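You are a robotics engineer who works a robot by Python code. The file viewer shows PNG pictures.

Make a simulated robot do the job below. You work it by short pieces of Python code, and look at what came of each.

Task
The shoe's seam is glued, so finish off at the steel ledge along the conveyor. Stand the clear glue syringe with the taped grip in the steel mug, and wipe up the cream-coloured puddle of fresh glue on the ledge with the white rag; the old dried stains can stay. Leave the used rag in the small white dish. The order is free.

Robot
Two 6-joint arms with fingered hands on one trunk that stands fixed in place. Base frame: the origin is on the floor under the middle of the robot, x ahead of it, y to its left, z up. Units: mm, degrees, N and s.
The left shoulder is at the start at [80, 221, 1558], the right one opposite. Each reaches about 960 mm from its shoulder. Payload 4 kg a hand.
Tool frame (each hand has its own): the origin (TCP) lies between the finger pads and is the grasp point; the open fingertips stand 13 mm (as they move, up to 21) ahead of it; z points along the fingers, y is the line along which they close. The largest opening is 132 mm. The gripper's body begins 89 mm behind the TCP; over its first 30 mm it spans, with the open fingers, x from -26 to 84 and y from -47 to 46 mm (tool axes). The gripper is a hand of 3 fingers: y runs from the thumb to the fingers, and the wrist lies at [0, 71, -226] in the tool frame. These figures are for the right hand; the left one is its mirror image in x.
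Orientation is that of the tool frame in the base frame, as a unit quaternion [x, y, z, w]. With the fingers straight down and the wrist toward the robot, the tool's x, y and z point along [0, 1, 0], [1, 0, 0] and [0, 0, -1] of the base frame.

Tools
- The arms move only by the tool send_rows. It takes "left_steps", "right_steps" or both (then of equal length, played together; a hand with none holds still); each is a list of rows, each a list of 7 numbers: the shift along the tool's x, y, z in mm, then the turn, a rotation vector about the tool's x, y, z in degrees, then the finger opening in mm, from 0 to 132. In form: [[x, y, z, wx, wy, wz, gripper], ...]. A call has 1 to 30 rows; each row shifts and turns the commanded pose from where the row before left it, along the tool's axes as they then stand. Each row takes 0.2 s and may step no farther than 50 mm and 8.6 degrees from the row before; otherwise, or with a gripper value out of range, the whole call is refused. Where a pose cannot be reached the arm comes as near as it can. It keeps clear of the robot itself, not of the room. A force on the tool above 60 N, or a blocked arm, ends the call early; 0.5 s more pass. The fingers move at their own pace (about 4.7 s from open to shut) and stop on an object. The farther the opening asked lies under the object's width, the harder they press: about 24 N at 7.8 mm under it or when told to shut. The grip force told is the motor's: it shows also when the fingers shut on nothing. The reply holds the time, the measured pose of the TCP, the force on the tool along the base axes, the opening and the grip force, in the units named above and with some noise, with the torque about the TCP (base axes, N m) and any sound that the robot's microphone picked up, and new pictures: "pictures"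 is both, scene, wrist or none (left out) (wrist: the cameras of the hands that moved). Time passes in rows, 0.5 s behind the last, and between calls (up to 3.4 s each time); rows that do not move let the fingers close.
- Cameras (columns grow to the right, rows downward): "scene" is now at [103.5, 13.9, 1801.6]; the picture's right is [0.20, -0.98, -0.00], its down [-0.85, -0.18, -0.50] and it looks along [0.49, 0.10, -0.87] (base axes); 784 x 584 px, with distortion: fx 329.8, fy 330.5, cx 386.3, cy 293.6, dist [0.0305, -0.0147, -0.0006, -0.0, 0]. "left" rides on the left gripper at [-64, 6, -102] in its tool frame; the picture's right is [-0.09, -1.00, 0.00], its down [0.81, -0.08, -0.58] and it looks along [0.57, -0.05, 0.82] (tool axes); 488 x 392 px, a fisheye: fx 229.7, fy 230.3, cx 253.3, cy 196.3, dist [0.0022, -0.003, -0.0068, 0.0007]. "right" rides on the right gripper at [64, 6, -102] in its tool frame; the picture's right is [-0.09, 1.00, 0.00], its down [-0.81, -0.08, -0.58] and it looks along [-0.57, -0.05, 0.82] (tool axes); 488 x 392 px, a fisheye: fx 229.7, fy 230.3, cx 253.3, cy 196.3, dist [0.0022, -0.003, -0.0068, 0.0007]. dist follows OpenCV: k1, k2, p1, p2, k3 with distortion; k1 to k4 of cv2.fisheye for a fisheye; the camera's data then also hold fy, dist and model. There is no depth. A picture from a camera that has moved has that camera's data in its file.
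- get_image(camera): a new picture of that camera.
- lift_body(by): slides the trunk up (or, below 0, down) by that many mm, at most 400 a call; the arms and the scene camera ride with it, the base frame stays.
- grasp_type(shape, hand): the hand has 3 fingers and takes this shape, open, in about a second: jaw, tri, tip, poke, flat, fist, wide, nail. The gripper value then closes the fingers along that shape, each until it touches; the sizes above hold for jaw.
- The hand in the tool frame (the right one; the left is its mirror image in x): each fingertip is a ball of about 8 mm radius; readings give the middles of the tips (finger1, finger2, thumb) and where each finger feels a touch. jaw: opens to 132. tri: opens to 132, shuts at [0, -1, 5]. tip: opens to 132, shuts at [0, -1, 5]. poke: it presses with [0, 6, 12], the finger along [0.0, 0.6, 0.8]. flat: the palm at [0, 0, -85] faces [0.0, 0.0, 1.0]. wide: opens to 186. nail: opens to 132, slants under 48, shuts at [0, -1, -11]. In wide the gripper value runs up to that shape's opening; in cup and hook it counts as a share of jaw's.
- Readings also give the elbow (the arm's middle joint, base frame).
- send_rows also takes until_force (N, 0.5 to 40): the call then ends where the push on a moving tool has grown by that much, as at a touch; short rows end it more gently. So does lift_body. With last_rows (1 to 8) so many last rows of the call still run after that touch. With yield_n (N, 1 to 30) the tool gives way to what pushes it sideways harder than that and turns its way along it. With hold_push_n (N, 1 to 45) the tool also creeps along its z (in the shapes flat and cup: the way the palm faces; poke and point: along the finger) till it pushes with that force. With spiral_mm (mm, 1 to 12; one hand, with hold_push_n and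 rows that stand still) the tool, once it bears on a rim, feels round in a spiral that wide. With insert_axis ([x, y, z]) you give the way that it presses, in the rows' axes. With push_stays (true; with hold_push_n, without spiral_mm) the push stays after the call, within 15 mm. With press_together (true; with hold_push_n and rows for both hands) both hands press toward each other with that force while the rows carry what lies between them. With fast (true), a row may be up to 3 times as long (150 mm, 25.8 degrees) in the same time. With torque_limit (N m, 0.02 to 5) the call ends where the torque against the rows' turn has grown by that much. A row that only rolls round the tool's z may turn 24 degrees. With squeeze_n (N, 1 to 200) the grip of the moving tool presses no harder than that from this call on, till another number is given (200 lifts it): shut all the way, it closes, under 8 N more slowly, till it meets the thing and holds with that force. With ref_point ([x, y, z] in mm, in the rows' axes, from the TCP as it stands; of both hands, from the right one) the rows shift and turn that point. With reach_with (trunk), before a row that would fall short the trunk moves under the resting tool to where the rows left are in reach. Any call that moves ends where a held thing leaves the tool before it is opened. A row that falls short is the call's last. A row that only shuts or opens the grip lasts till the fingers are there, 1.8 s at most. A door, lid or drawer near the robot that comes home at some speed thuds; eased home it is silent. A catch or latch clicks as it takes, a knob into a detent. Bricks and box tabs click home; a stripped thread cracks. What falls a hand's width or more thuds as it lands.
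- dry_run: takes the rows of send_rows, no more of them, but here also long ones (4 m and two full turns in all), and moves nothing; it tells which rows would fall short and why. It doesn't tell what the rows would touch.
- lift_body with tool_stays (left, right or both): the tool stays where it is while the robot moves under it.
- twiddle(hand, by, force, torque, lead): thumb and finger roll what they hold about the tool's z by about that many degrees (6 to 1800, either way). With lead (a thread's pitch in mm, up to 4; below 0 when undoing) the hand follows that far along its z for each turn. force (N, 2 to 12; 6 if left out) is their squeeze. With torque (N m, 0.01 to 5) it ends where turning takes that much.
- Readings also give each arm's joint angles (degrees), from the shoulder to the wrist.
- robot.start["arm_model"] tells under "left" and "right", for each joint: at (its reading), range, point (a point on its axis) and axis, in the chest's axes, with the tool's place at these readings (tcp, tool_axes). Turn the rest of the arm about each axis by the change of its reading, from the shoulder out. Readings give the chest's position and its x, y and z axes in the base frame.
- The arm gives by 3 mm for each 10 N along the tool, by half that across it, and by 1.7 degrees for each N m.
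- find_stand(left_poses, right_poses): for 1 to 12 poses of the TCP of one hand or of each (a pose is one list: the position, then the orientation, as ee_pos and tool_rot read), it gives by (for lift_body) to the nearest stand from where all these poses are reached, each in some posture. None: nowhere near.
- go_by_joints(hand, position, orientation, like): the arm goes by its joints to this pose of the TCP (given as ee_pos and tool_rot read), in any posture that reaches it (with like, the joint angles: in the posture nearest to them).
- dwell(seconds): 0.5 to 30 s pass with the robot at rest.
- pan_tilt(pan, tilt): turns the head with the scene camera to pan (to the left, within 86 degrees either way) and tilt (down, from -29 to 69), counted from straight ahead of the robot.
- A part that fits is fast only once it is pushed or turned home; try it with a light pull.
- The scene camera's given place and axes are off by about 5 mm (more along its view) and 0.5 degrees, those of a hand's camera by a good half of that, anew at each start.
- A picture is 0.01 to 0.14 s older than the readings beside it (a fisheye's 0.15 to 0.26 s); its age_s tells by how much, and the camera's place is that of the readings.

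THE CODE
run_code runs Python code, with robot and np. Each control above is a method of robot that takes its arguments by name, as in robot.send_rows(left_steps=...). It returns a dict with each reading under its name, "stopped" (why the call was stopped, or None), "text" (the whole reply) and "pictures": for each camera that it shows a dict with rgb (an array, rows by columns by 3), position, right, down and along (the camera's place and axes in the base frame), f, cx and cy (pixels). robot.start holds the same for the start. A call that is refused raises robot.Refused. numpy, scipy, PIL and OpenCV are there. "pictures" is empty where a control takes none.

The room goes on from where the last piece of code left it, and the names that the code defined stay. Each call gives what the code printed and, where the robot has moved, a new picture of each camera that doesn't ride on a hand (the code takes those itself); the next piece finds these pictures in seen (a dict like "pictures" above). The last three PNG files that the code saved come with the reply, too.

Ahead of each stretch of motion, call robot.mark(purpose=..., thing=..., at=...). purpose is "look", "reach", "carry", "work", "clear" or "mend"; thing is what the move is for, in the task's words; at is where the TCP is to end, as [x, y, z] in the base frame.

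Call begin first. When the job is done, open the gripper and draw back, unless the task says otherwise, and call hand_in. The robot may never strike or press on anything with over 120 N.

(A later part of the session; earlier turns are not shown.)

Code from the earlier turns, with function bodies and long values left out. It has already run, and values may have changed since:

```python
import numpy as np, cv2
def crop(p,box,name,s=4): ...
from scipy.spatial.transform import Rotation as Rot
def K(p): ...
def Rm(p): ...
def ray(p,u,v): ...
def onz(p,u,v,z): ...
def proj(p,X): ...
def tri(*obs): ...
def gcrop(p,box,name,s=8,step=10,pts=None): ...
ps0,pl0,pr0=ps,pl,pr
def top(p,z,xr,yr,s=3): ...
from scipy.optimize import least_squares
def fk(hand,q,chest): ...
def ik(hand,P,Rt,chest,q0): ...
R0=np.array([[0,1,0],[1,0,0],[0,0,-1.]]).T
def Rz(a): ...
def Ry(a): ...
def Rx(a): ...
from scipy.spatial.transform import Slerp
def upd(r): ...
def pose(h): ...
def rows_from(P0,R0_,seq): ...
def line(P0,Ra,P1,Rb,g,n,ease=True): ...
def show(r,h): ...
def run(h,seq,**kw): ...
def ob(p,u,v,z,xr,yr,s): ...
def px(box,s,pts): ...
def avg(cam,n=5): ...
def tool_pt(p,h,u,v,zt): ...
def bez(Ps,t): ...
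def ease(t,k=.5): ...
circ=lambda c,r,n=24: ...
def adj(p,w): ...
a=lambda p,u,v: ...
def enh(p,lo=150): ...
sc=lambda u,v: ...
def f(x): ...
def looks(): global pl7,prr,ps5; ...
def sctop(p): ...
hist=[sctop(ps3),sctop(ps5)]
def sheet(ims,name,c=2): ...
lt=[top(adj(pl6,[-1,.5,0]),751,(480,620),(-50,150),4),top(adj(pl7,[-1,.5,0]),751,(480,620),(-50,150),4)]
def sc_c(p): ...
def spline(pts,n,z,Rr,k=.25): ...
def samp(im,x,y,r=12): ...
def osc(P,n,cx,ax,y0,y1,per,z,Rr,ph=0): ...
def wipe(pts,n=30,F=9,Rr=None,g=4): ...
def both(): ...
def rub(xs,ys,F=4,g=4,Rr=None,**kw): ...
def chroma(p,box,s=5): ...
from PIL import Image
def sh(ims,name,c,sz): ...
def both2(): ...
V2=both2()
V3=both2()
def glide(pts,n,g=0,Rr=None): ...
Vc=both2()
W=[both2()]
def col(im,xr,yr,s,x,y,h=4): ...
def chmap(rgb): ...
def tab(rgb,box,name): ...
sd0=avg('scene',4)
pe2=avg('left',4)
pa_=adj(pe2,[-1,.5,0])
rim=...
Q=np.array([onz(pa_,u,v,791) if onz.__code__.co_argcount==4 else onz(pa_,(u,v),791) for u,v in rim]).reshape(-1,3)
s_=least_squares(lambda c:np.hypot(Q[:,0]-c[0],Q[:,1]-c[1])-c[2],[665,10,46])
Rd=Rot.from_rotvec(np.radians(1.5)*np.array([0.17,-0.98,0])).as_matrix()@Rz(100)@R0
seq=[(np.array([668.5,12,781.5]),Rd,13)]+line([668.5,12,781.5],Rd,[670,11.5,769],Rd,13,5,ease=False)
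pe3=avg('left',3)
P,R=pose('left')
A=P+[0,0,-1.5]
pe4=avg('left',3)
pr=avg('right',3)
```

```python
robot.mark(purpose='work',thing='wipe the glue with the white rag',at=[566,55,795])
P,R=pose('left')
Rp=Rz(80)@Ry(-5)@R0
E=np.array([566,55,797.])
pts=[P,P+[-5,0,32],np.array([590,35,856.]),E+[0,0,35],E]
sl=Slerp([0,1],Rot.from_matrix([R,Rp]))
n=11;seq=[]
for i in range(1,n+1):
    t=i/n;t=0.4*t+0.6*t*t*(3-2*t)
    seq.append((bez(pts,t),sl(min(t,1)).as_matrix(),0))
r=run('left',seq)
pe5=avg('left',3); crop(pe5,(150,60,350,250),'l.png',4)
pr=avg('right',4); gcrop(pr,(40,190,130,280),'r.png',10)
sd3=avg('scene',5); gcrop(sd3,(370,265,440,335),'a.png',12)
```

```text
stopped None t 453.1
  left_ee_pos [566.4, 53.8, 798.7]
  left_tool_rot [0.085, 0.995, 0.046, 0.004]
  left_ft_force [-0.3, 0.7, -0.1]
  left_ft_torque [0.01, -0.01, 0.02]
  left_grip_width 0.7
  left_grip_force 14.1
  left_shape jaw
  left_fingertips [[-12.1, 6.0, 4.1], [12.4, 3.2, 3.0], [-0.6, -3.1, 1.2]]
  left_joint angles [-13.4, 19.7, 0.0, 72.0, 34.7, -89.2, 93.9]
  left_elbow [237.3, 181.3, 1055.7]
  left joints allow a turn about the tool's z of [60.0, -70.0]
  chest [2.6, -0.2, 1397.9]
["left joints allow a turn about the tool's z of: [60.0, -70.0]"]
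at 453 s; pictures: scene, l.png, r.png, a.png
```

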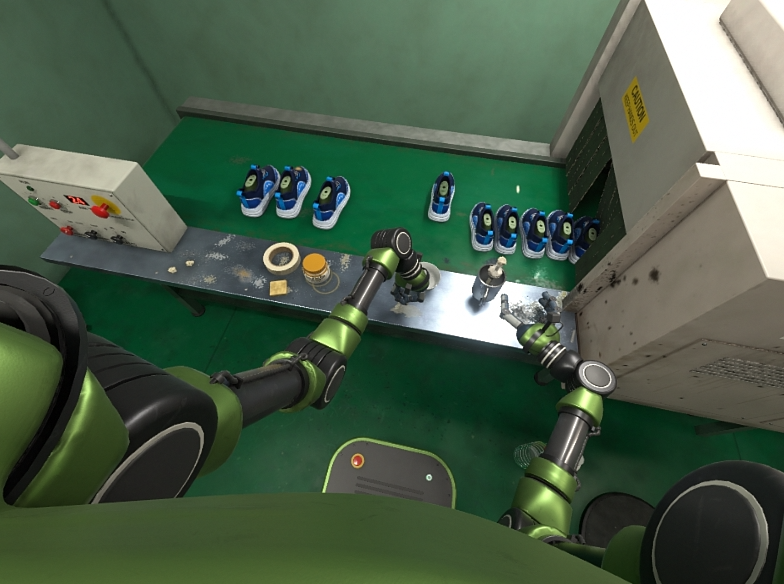

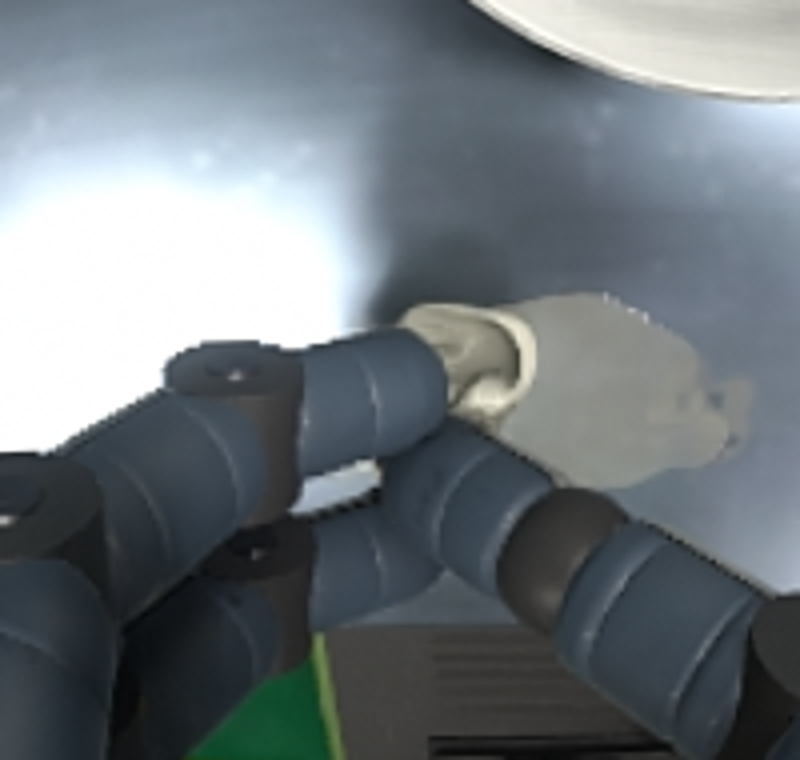

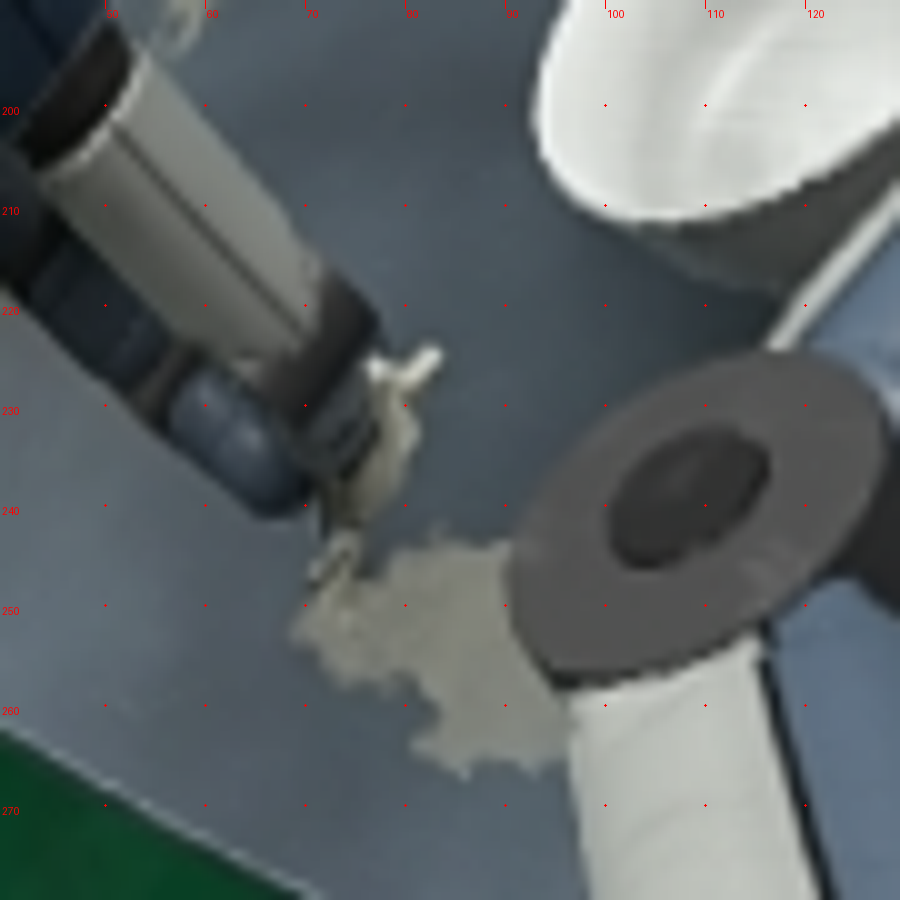

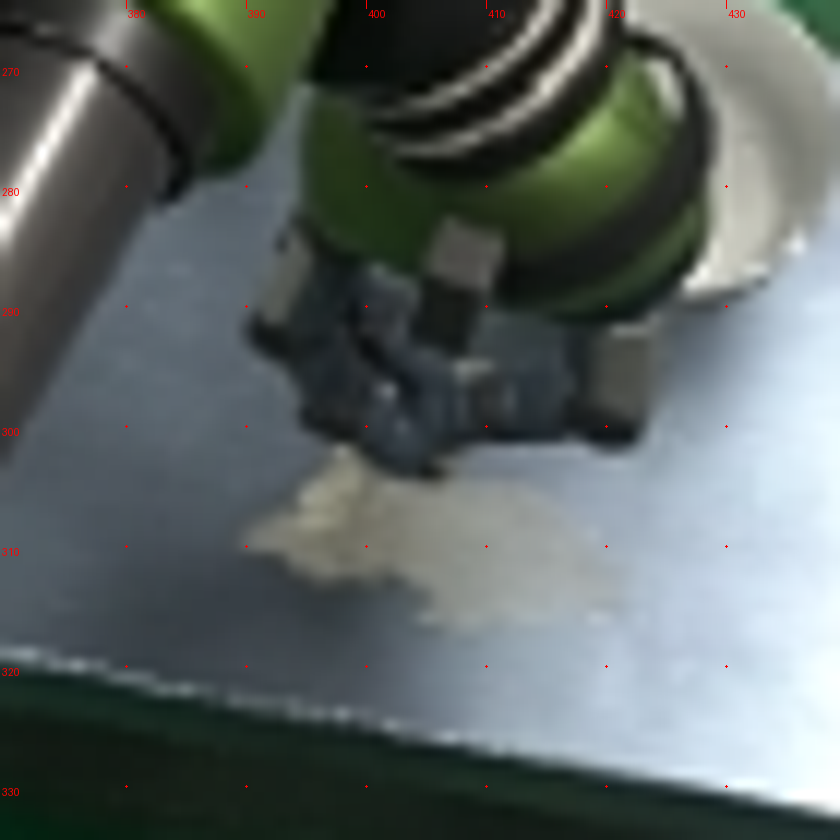

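```python
try: print(tri([(sc_c(sd3),396,307),(adj(pr,[-.9,.8,0]),72,252)]))
except Exception as e: print(e)
def views():
    s=avg('scene',5); q=avg('right',3)
    return [top(adj(avg('left',2),[-1,.5,0]),751,(510,590),(-20,110),5),top(sc_c(s),750,(510,590),(-20,110),5),Image.fromarray(q['rgb']).crop((45,225,126,275)).resize((650,400),Image.BICUBIC)]
U0=views()
r=glide([(563,66,778)],5)
U1=views()
r=glide([(563,45,777)],15)
U2=views()
r=glide([(565,20,776)],15)
U3=views()
sheet(U0+U1+U2+U3,'b.png',3)
```

```text
not enough values to unpack (expected 3, got 2)
None 454.6 [561.8, 65.4, 777.4] [0.3, 0.2, 0.2] None 0.7
None 458.0 [563.9, 46.0, 775.9] [0.2, 0.3, 0.0] None 0.7
None 461.3 [564.8, 19.8, 779.3] [-0.1, -0.2, 0.4] None 0.7
at 461 s; pictures: scene, b.png
```

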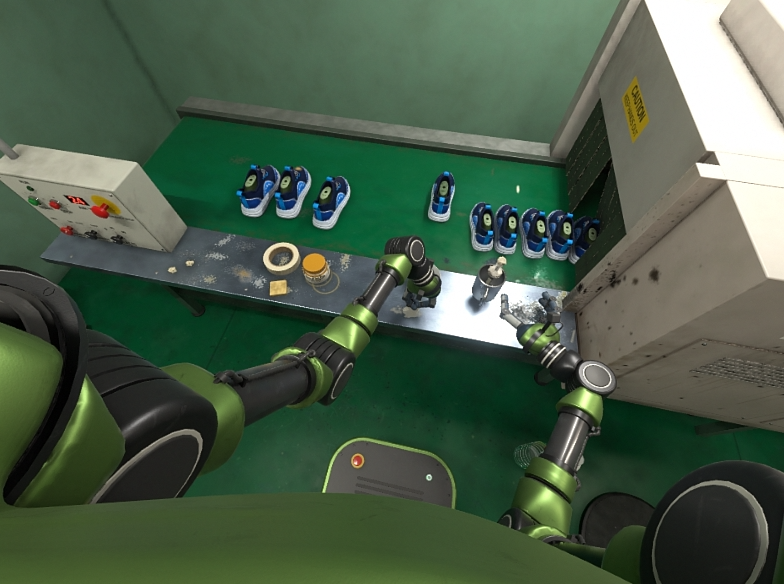

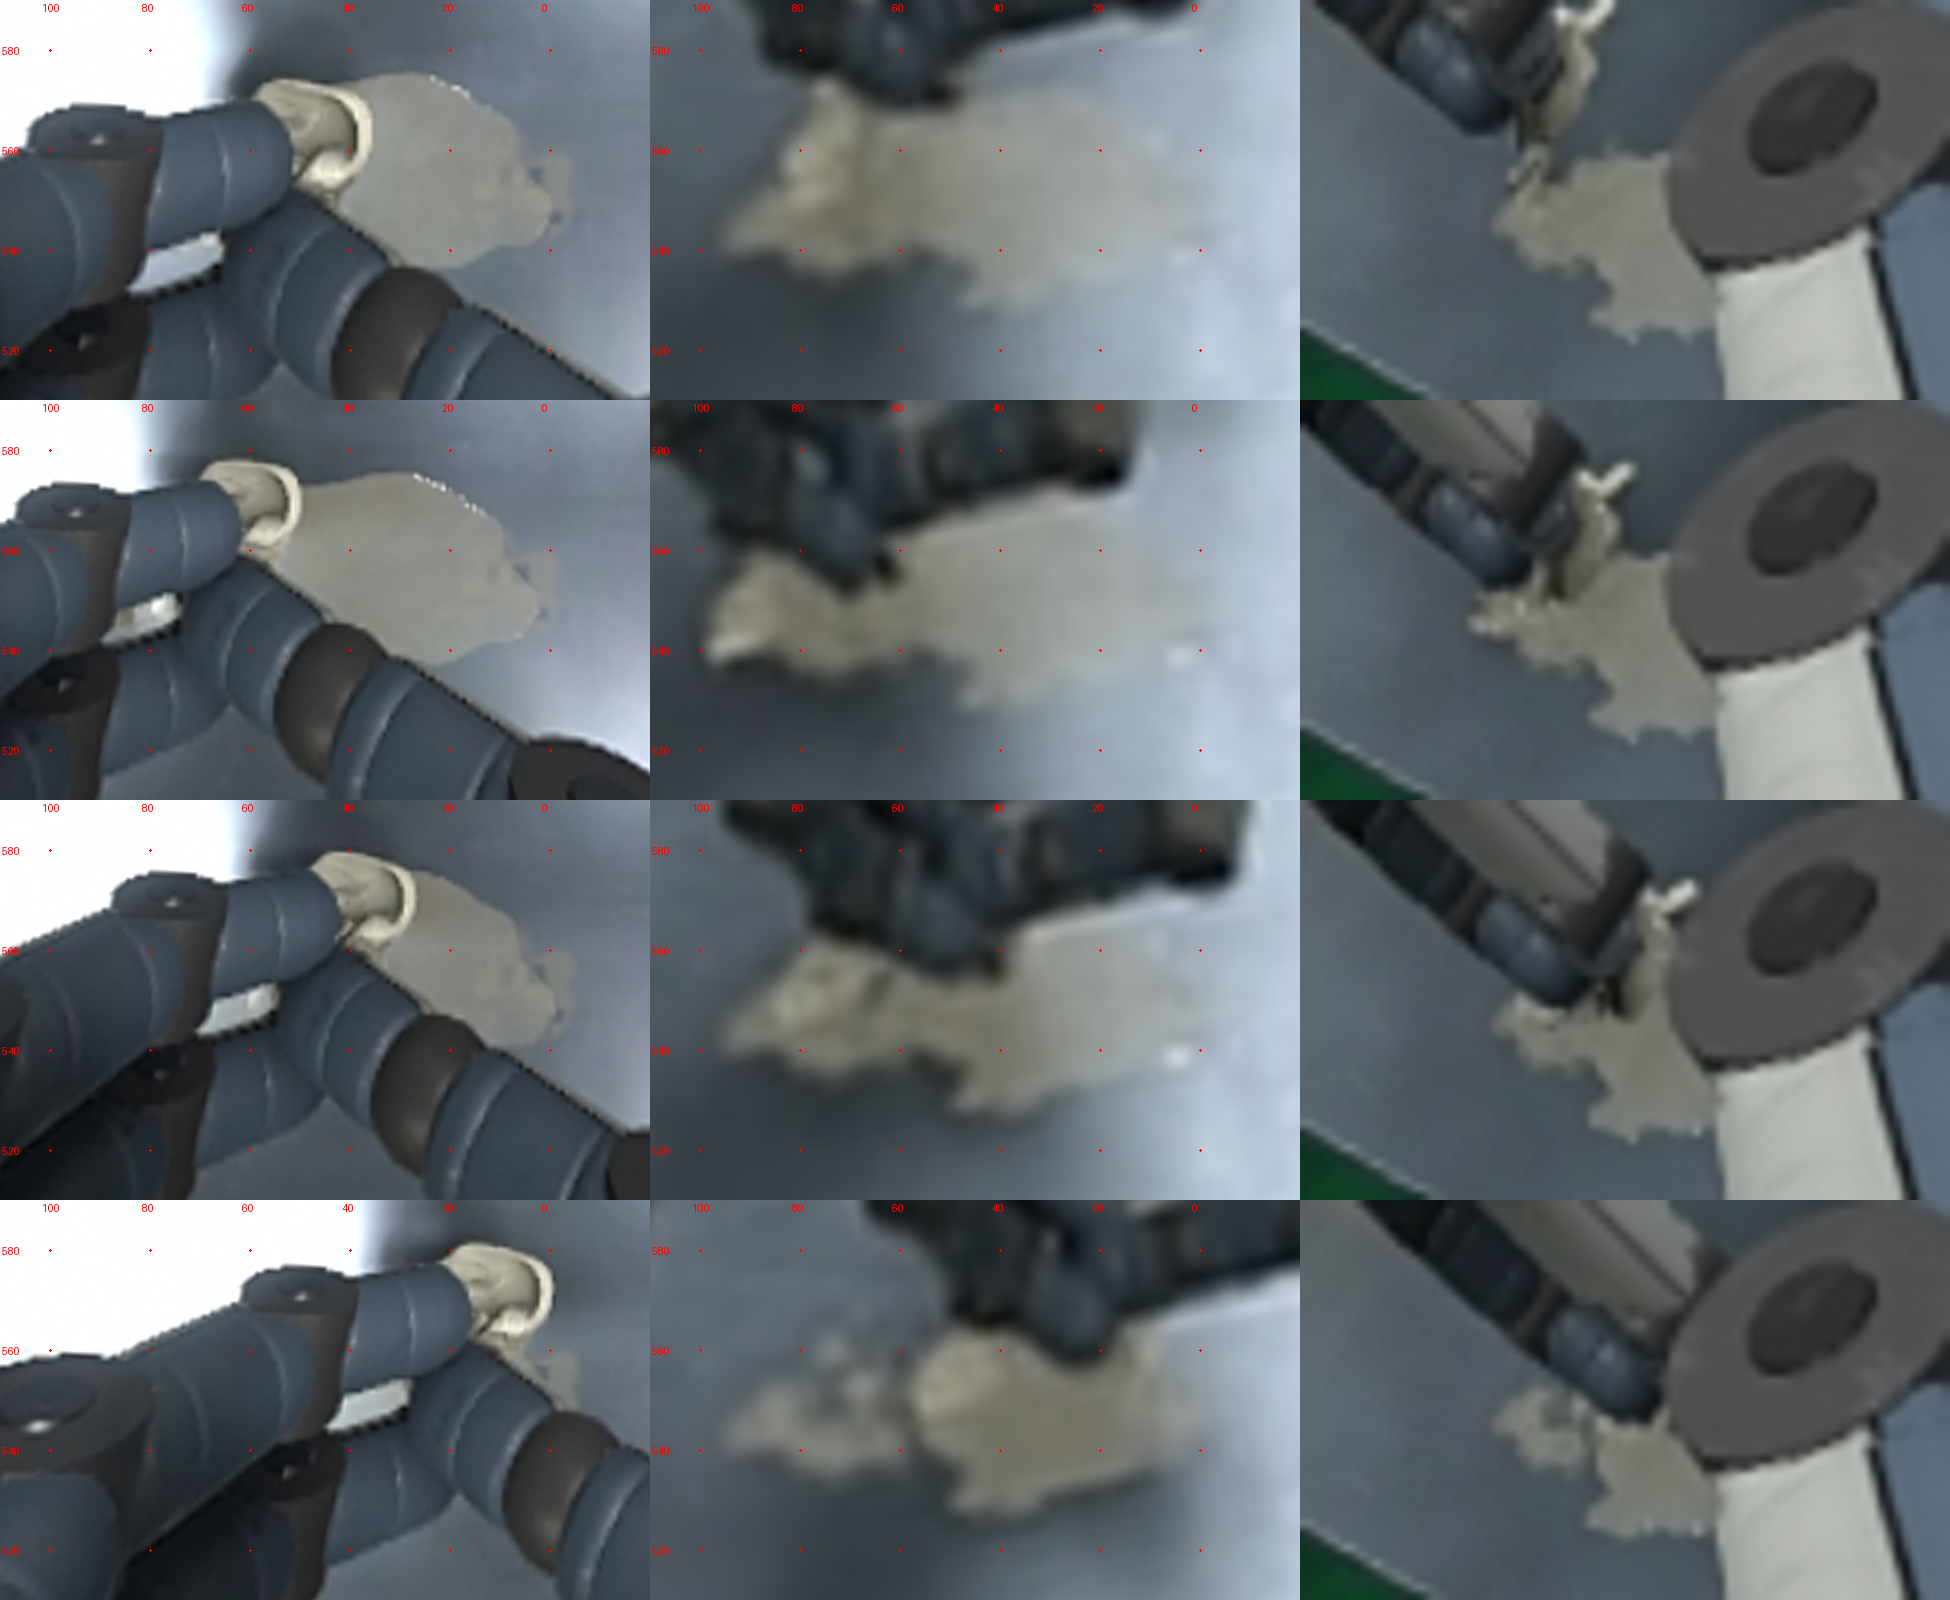

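```python
r=glide([(562,30,790),(552,80,790),(549,88,774)],8)
r=glide([(549,60,774),(549,30,773.5),(556,12,773.5)],24)
U4=views()
r=glide([(565,15,790),(560,100,795)],7)
U5=views()
sheet(U0+U4+U5,'b.png',3)
```

```text
None 463.3 [548.4, 86.1, 772.0] [0.2, 0.8, -0.9] None 0.7
None 468.5 [555.0, 14.3, 772.4] [-0.1, 0.3, -0.3] None 0.7
None 470.5 [560.1, 100.8, 794.4] [0.2, 0.2, 0.8] None 0.7
at 471 s; pictures: scene, b.png
```

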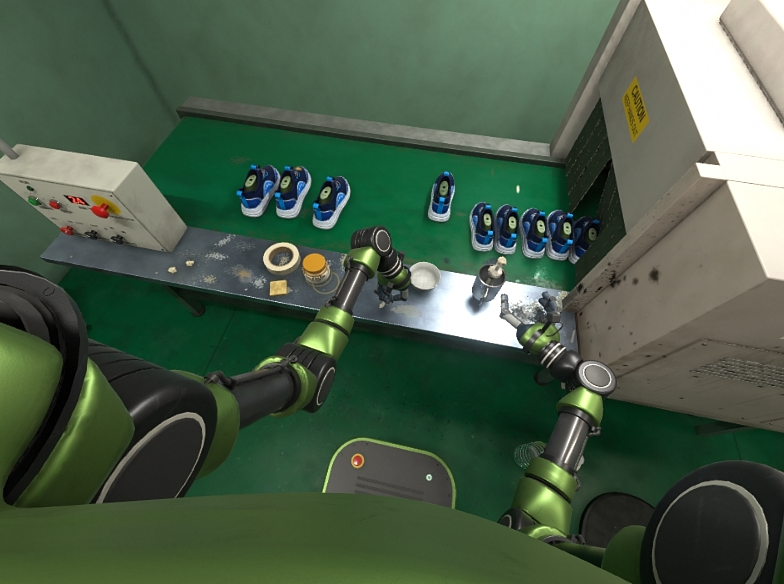

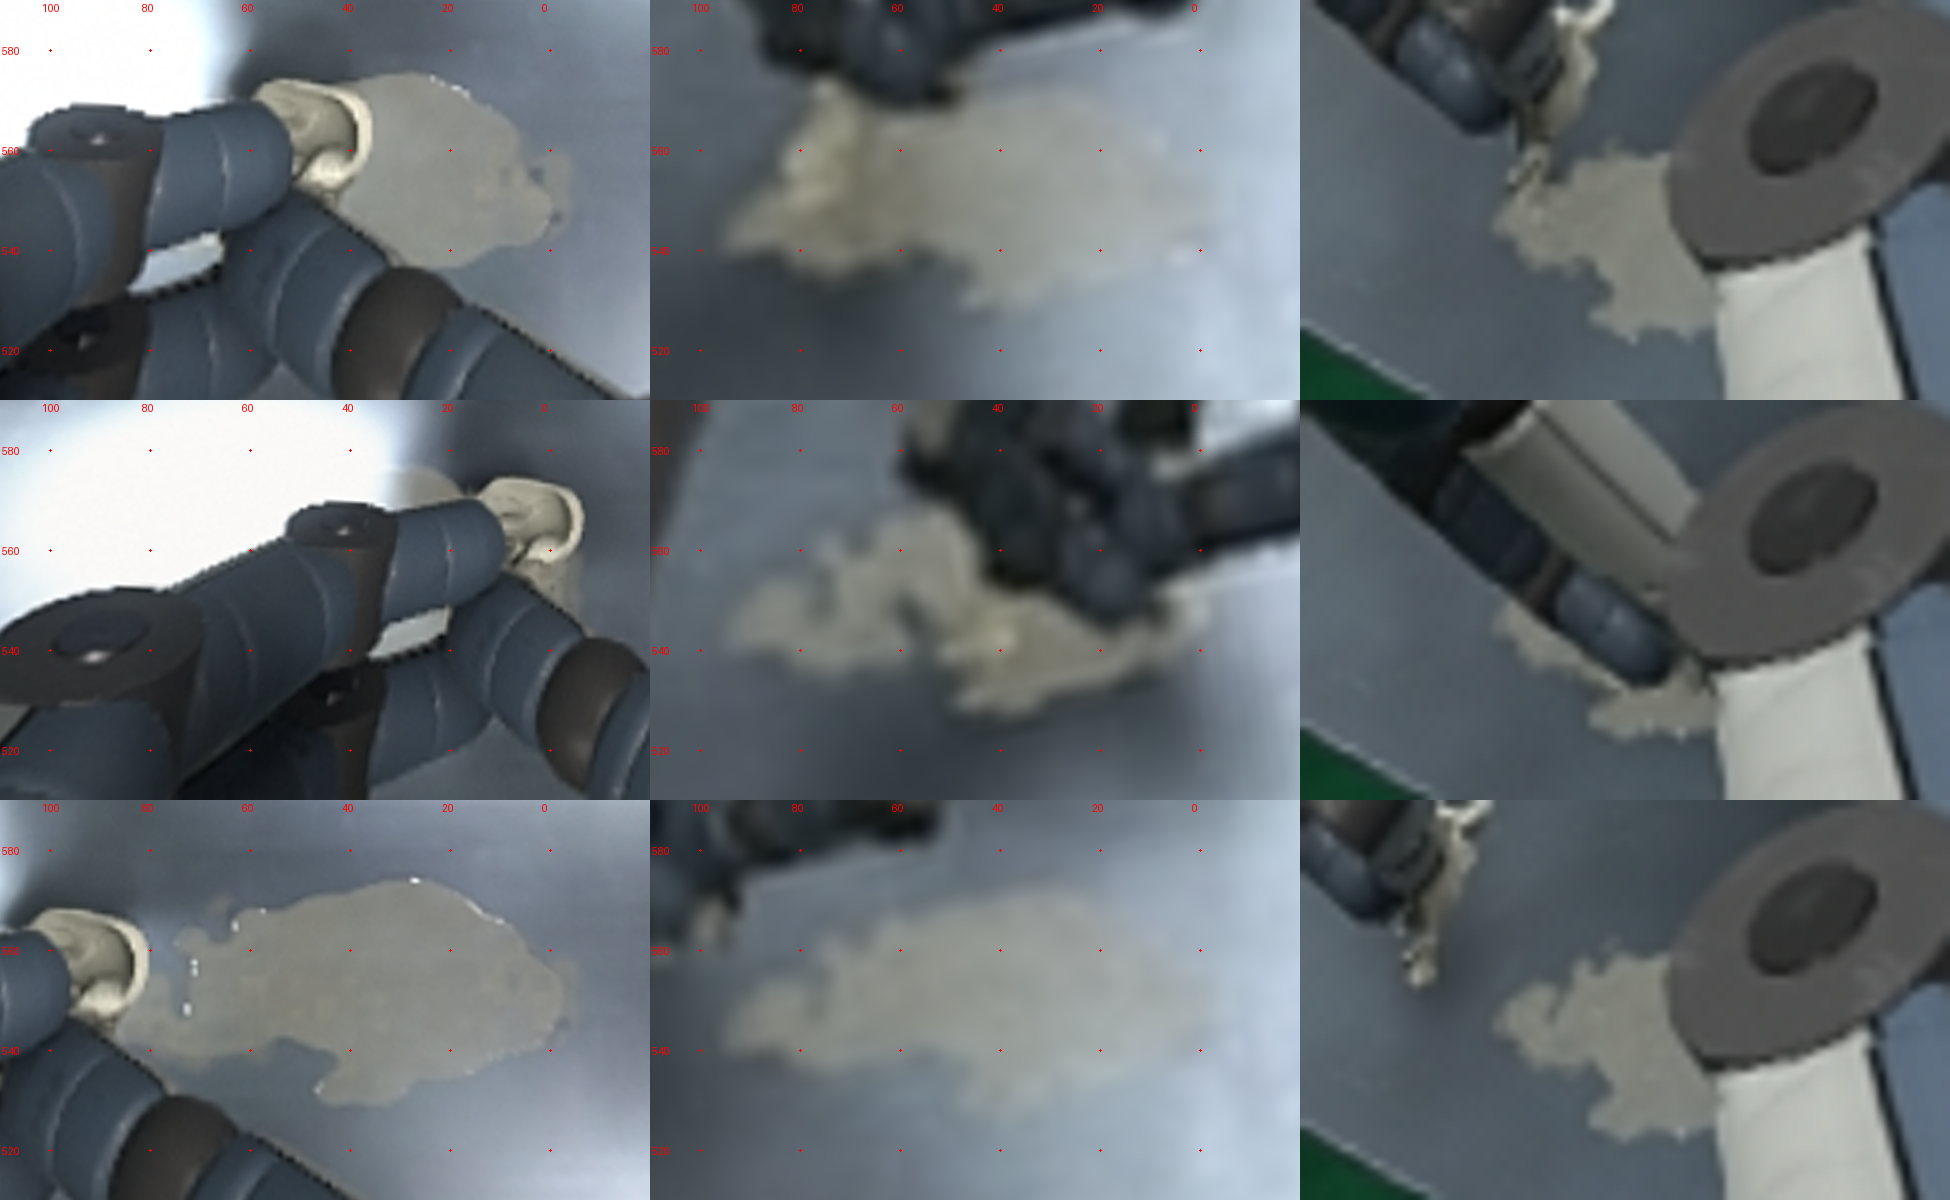

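```python
def lin(a): a=np.asarray(a,float)/255; return np.where(a<.04045,a/12.92,((a+.055)/1.055)**2.4)
def cc(im,xr,yr,s,x,y,h=3): return lin(col(im,xr,yr,s,x,y,h))
# two-colour unmixing: pixel = a*glue + t*steel, using chroma only
G=lin([187,180,152]);G=G/G[1]
def unmix(im,xr,yr,s,x,y):
    c=cc(im,xr,yr,s,x,y);b1=cc(im,xr,yr,s,582,y,2);b2=cc(im,xr,yr,s,514,y,2)
    w=(x-514)/68;b=b1**w*b2**(1-w)
    a,t=np.linalg.lstsq(np.c_[G,b],c,rcond=None)[0];return '%.3f/%.2f'%(a,t)
for i in (0,2,3,4,6,7,10,11,12): print(i,[unmix(hist[i],(480,620),(-50,150),4,x,y) for x,y in ((554,28),(554,36),(556,44))])
for nm,V in (('V2',V2),('V3',V3),('Vc',Vc)): print(nm,[unmix(V[1],(500,600),(-30,130),5,x,y) for x,y in ((554,28),(554,36),(556,44))])
for nm,V in (('U5',U5),): print(nm,[unmix(V[1],(510,590),(-20,110),5,x,y) for x,y in ((554,28),(554,36),(556,44))])
im=top(sc_c(sd0),750,(500,600),(-30,130),5);print('sd0',[unmix(im,(500,600),(-30,130),5,x,y) for x,y in ((554,28),(554,36),(556,44),(545,80))])
im=top(sc_c(ps0),750,(500,600),(-30,130),5);print('ps0',[unmix(im,(500,600),(-30,130),5,x,y) for x,y in ((554,28),(554,36),(556,44))])
pl=avg('left',16)
top(adj(pl,[-1,.5,0]),751,(520,585),(-15,95),12).save('z.png')
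```

```text
0 ['0.434/0.35', '0.459/0.24', '0.455/0.28']
2 ['0.288/0.61', '0.327/0.48', '0.334/0.47']
3 ['0.286/0.61', '0.306/0.49', '0.300/0.54']
4 ['0.281/0.62', '0.268/0.61', '0.288/0.59']
6 ['0.248/0.69', '0.241/0.67', '0.261/0.65']
7 ['0.215/0.76', '0.234/0.65', '0.241/0.67']
10 ['0.202/0.75', '0.198/0.70', '0.207/0.70']
11 ['0.195/0.77', '0.215/0.66', '0.223/0.71']
12 ['0.212/0.71', '0.225/0.63', '0.213/0.68']
V2 ['0.198/0.74', '0.185/0.72', '0.139/0.75']
V3 ['0.184/0.80', '0.166/0.74', '0.164/0.82']
Vc ['0.173/0.80', '0.152/0.77', '0.166/0.80']
U5 ['0.154/0.86', '0.158/0.75', '0.162/0.75']
sd0 ['0.162/0.69', '0.165/0.59', '0.174/0.59', '0.149/0.73']
ps0 ['0.426/0.40', '0.459/0.25', '0.469/0.24']
at 471 s; pictures: z.png
```

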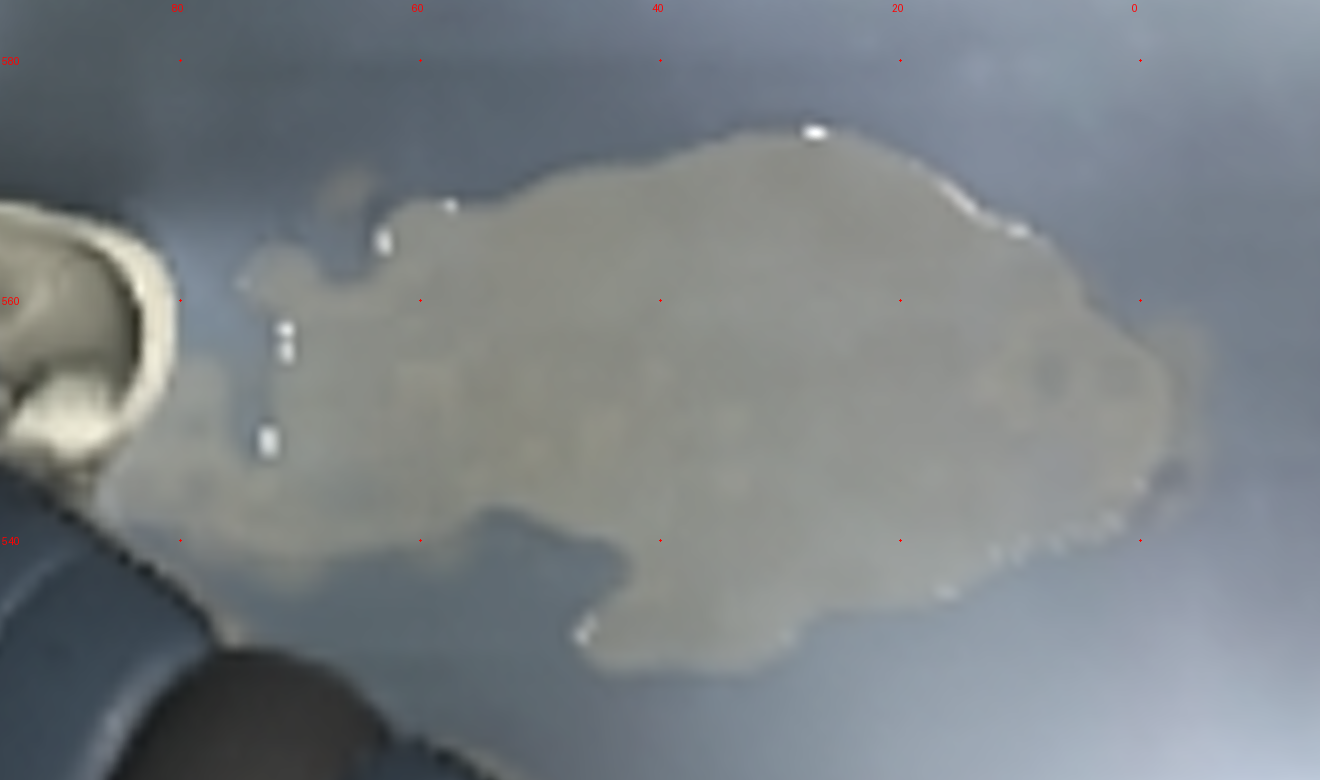

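```python
for k,w in enumerate(W):
    print(k,'L',[col(w[0],(500,600),(-30,130),5,x,y,2) for x,y in ((541,14),(560,11.5),(550,11),(522,20),(585,10))])
    print(k,'S',[col(w[1],(500,600),(-30,130),5,x,y,3) for x,y in ((545,80),(545,72),(548,10),(563,52),(520,30))])
```

```text
0 L [array([139., 142., 136.]), array([144., 145., 141.]), array([149., 150., 141.]), array([ 93., 104., 112.]), array([108., 118., 131.])]
0 S [array([130., 130., 118.]), array([125., 126., 115.]), array([156., 161., 160.]), array([138., 142., 138.]), array([115., 129., 140.])]
1 L [array([144., 148., 142.]), array([153., 155., 150.]), array([154., 155., 147.]), array([ 96., 108., 115.]), array([114., 125., 139.])]
1 S [array([129., 128., 116.]), array([122., 122., 113.]), array([157., 162., 160.]), array([137., 142., 138.]), array([115., 129., 140.])]
2 L [array([136., 140., 135.]), array([145., 146., 142.]), array([146., 146., 139.]), array([ 90., 101., 109.]), array([107., 118., 131.])]
2 S [array([128., 128., 115.]), array([122., 123., 113.]), array([158., 162., 160.]), array([137., 142., 138.]), array([116., 129., 140.])]
3 L [array([130., 133., 128.]), array([138., 140., 136.]), array([138., 139., 132.]), array([ 86.,  97., 104.]), array([102., 112., 125.])]
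3 S [array([128., 127., 115.]), array([123., 123., 113.]), array([157., 162., 161.]), array([137., 142., 138.]), array([115., 128., 140.])]
at 471 s; pictures: none, as the robot has not moved
```

```python
def amap(im):
    a=lin(np.array(im)); b=lin([118,129,145]); b=b/b[1]
    M=np.linalg.pinv(np.c_[G,b]); return a@M[0], a@M[1]
outs=[]
for im in (lt[0],lt[1],lt[2],lt[3],lt[5],lt[6],lt[8],lt[9],top(adj(pl,[-1,.5,0]),751,(480,620),(-50,150),4)):
    A_,T_=amap(im)
    m=cv2.applyColorMap(np.clip(A_/0.5*255,0,255).astype(np.uint8),cv2.COLORMAP_TURBO)[...,::-1]
    outs.append(Image.fromarray(np.ascontiguousarray(m)).crop((200,140,640,440)).resize((660,450)))
    u=(150-45)*4
    print(np.round(A_[(620-582)*4:(620-515)*4:6,u-6:u+6].mean(1)*100).astype(int))
sheet(outs,'c7.png',3)
```

```text
[ 0  0  0  0  0  0  2 19 35 40 42 43 43 43 44 43 44 44 44 43 43 43 43 43 43 43 42 43 42 42 42 42 41 41 41 41 40 40 38 30 15  6  7  3  1]
[ 0 -1  0  0  2  2  7 14 21 24 26 27 29 29 30 30 31 31 31 32 31 32 31 32 31 31 31 30 30 30 30 29 28 27 26 26 22 18 11  3  1  1  3  3  1]
[ 0  0  0  0  1  1 11 18 24 28 30 32 33 34 35 35 35 35 36 36 36 37 36 36 37 37 36 36 36 35 34 35 34 33 32 31 30 28 22 15  4  1  1  1  2]
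[ 0  0  0  2  2 17 28 29 29 29 29 29 29 28 28 28 28 28 27 27 27 25 25 25 25 25 24 24 24 23 23 23 22 22 22 16  3  2  2  2  3  2  2  1  1]
[-1 -1 -1  0  0  1 23 29 29 30 29 29 29 29 29 28 28 27 27 27 26 26 26 26 25 24 24 23 22 21 20 20 19 18 18 17 10  3  4  4  4  5  3  3  3]
[ 3  3  2  3  3  3 15 26 26 27 26 27 27 27 26 26 26 26 25 25 25 25 25 24 23 23 22 22 21 20 19 18 18 18 17 18  9  1  1  1  1  1  1  1  0]
[ 4  3  3  4  4  4 14 22 22 22 23 23 24 23 23 22 22 21 21 21 21 20 20 20 20 21 20 20 18 13  5  1  0  0  0  0  0  0  1  1  1  1  0  0  0]
[15 11  8  9  8  6 10 18 18 19 20 20 21 22 22 23 23 25 24 22 22 27 24 21 20 20 19 18 19 21 18 15 12  6  1  1  1  1  1  1  1  1  1  0  0]
[ 0  0  0  0  0  0  0  4 15 17 17 17 17 17 18 18 17 16 16 16 17 19 20 19 18 17 17 17  9  3  3  5  9 14 12  7  2  2  2  2  2  2  2  2  5]
at 471 s; pictures: c7.png
```

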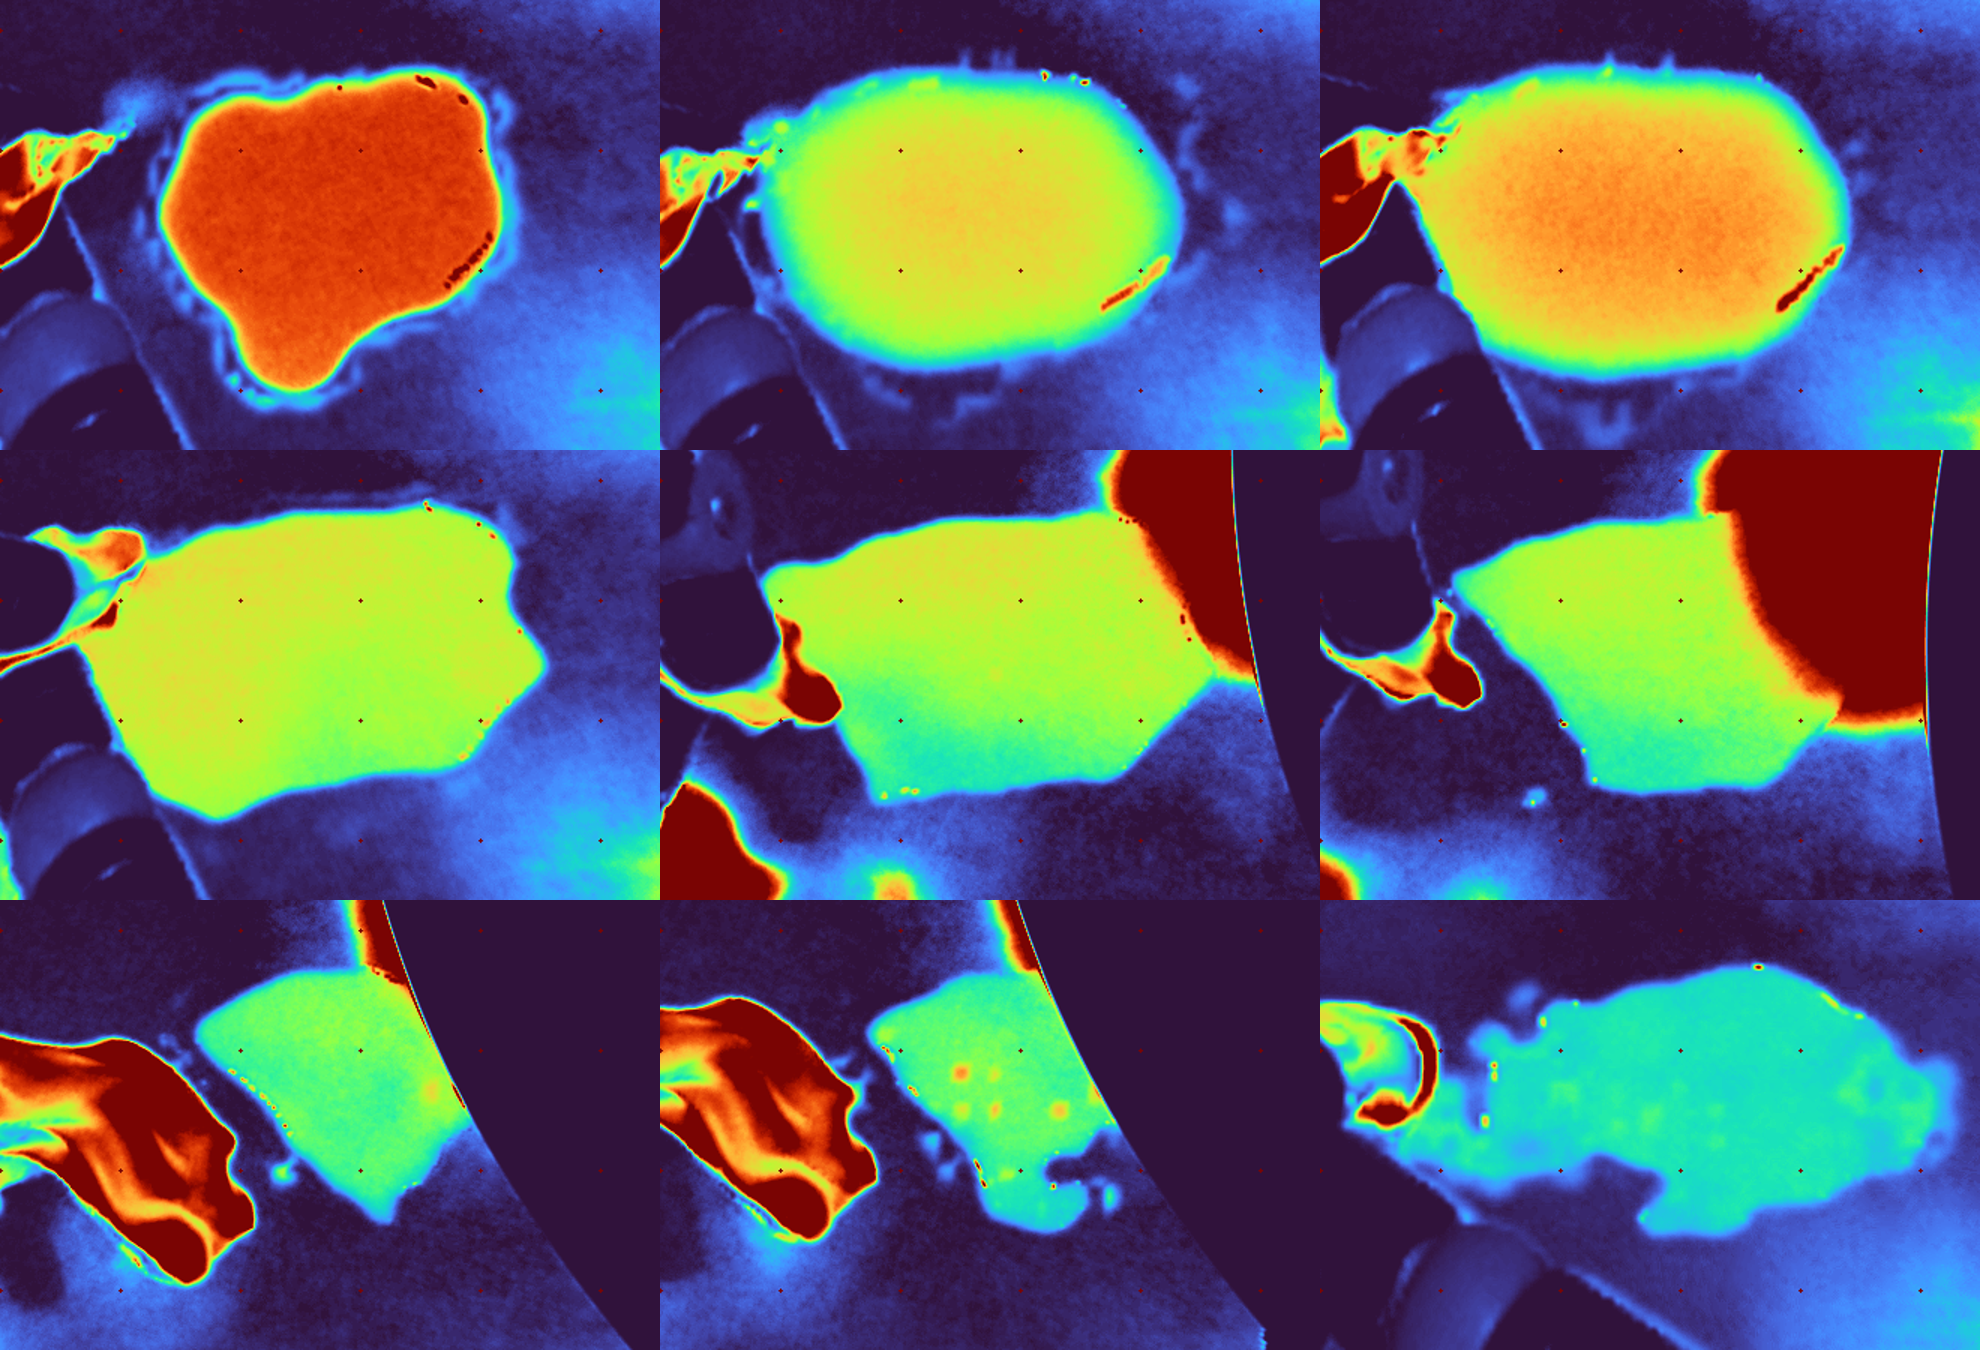

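```python
robot.mark(purpose='work',thing='wipe the glue with the white rag',at=[558,50,771])
def lv(): return top(adj(avg('left',3),[-1,.5,0]),751,(515,590),(-20,100),6)
r=glide([(559,10,792),(557,-6,784),(557,-6,771)],8)
Q=[lv()]
r=glide([(557,15,771)],12); Q.append(lv())
r=glide([(558,33,770.5)],12); Q.append(lv())
r=glide([(558,52,770.5)],12); Q.append(lv())
upd(robot.dwell(seconds=3)); Q.append(lv())
Q.append(top(sc_c(avg('scene',4)),750,(515,590),(-20,100),6))
sheet(Q,'b.png',2)
```

```text
None 472.8 [556.2, -7.1, 772.1] [-0.2, 0.5, 0.4] None 0.7
None 475.6 [557.5, 14.3, 770.0] [0.2, 0.2, -0.5] None 0.6
None 478.3 [558.2, 34.1, 770.0] [-0.6, 0.0, -0.6] None 0.6
None 481.1 [557.3, 51.0, 770.9] [-1.5, -0.6, -0.4] None 0.6
at 484 s; pictures: scene, b.png
```

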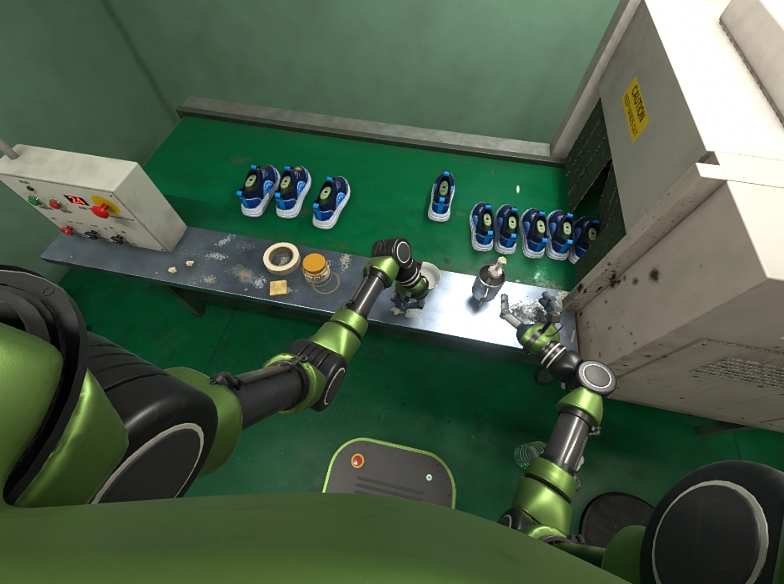

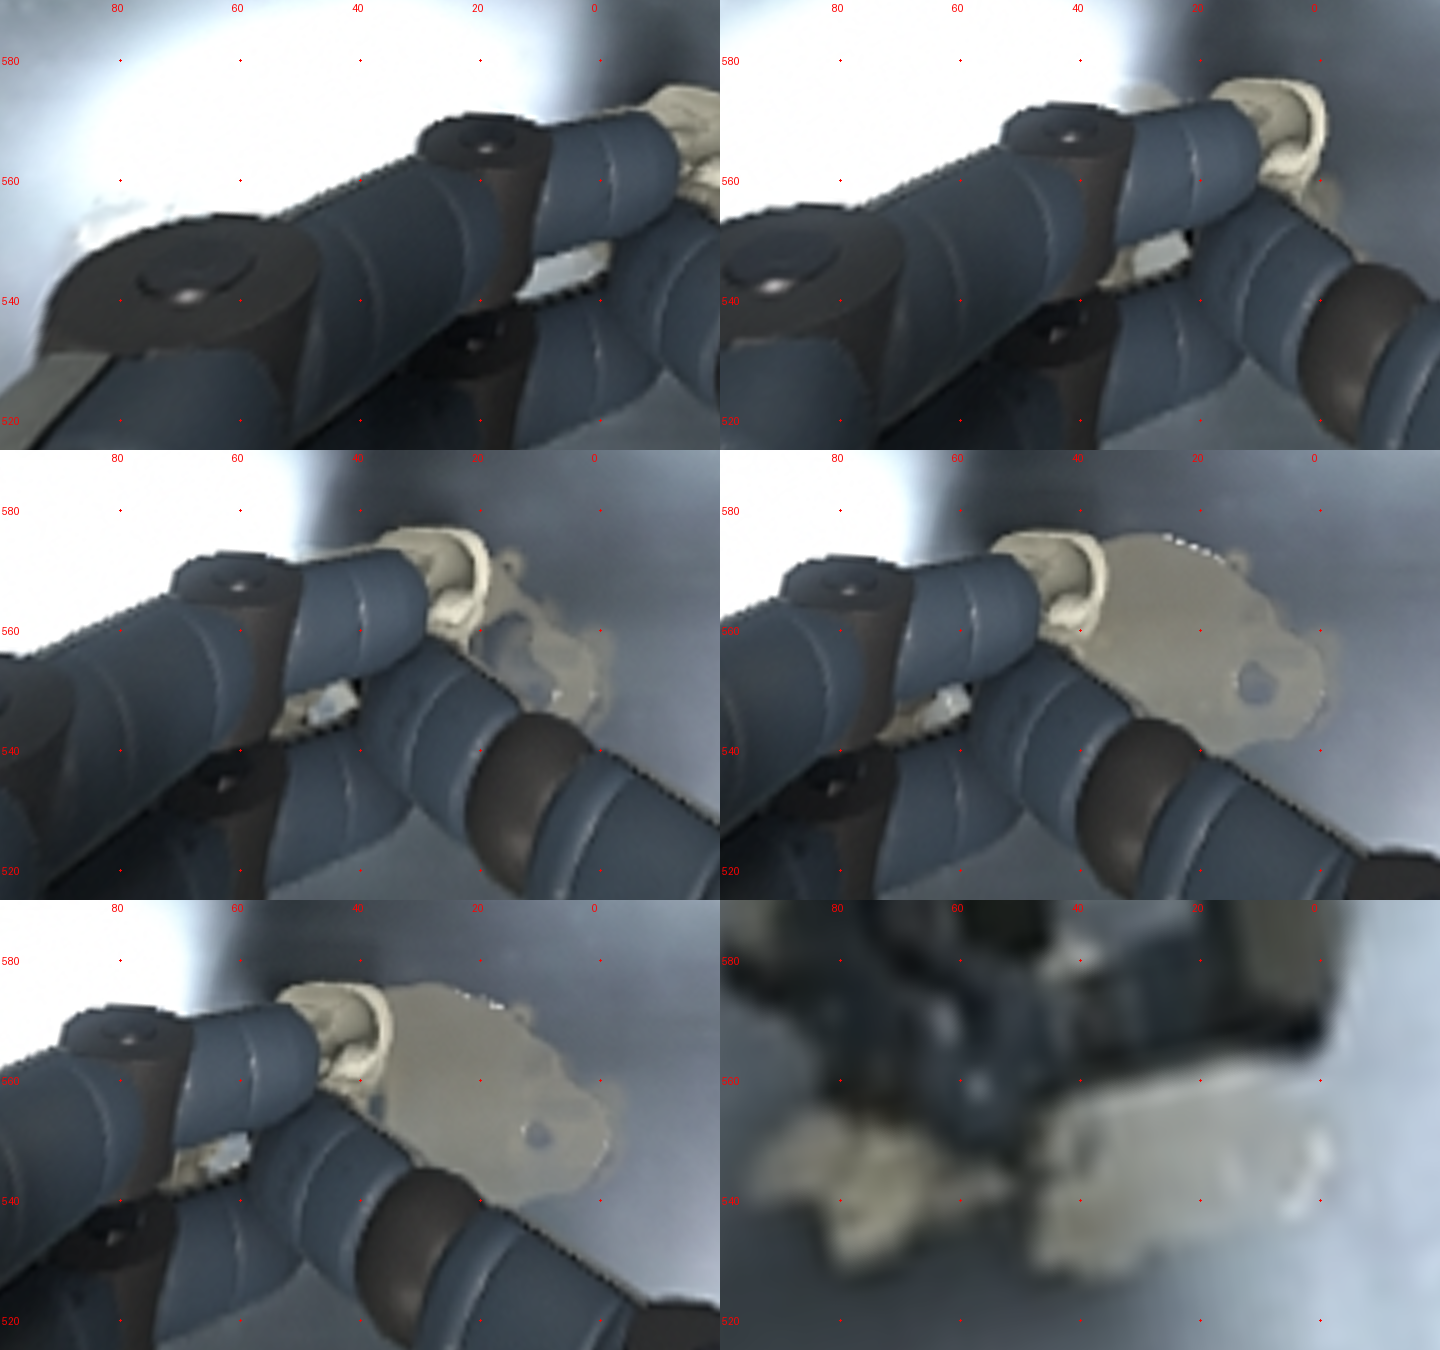

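```python
Q=[Q[4],Q[5]]
for s in (4,8,16):
    upd(robot.dwell(seconds=s)); Q.append(lv()); Q.append(top(sc_c(avg('scene',4)),750,(515,590),(-20,100),6))
sheet(Q,'b.png',2)
```

```text
at 512 s; pictures: scene, b.png
```

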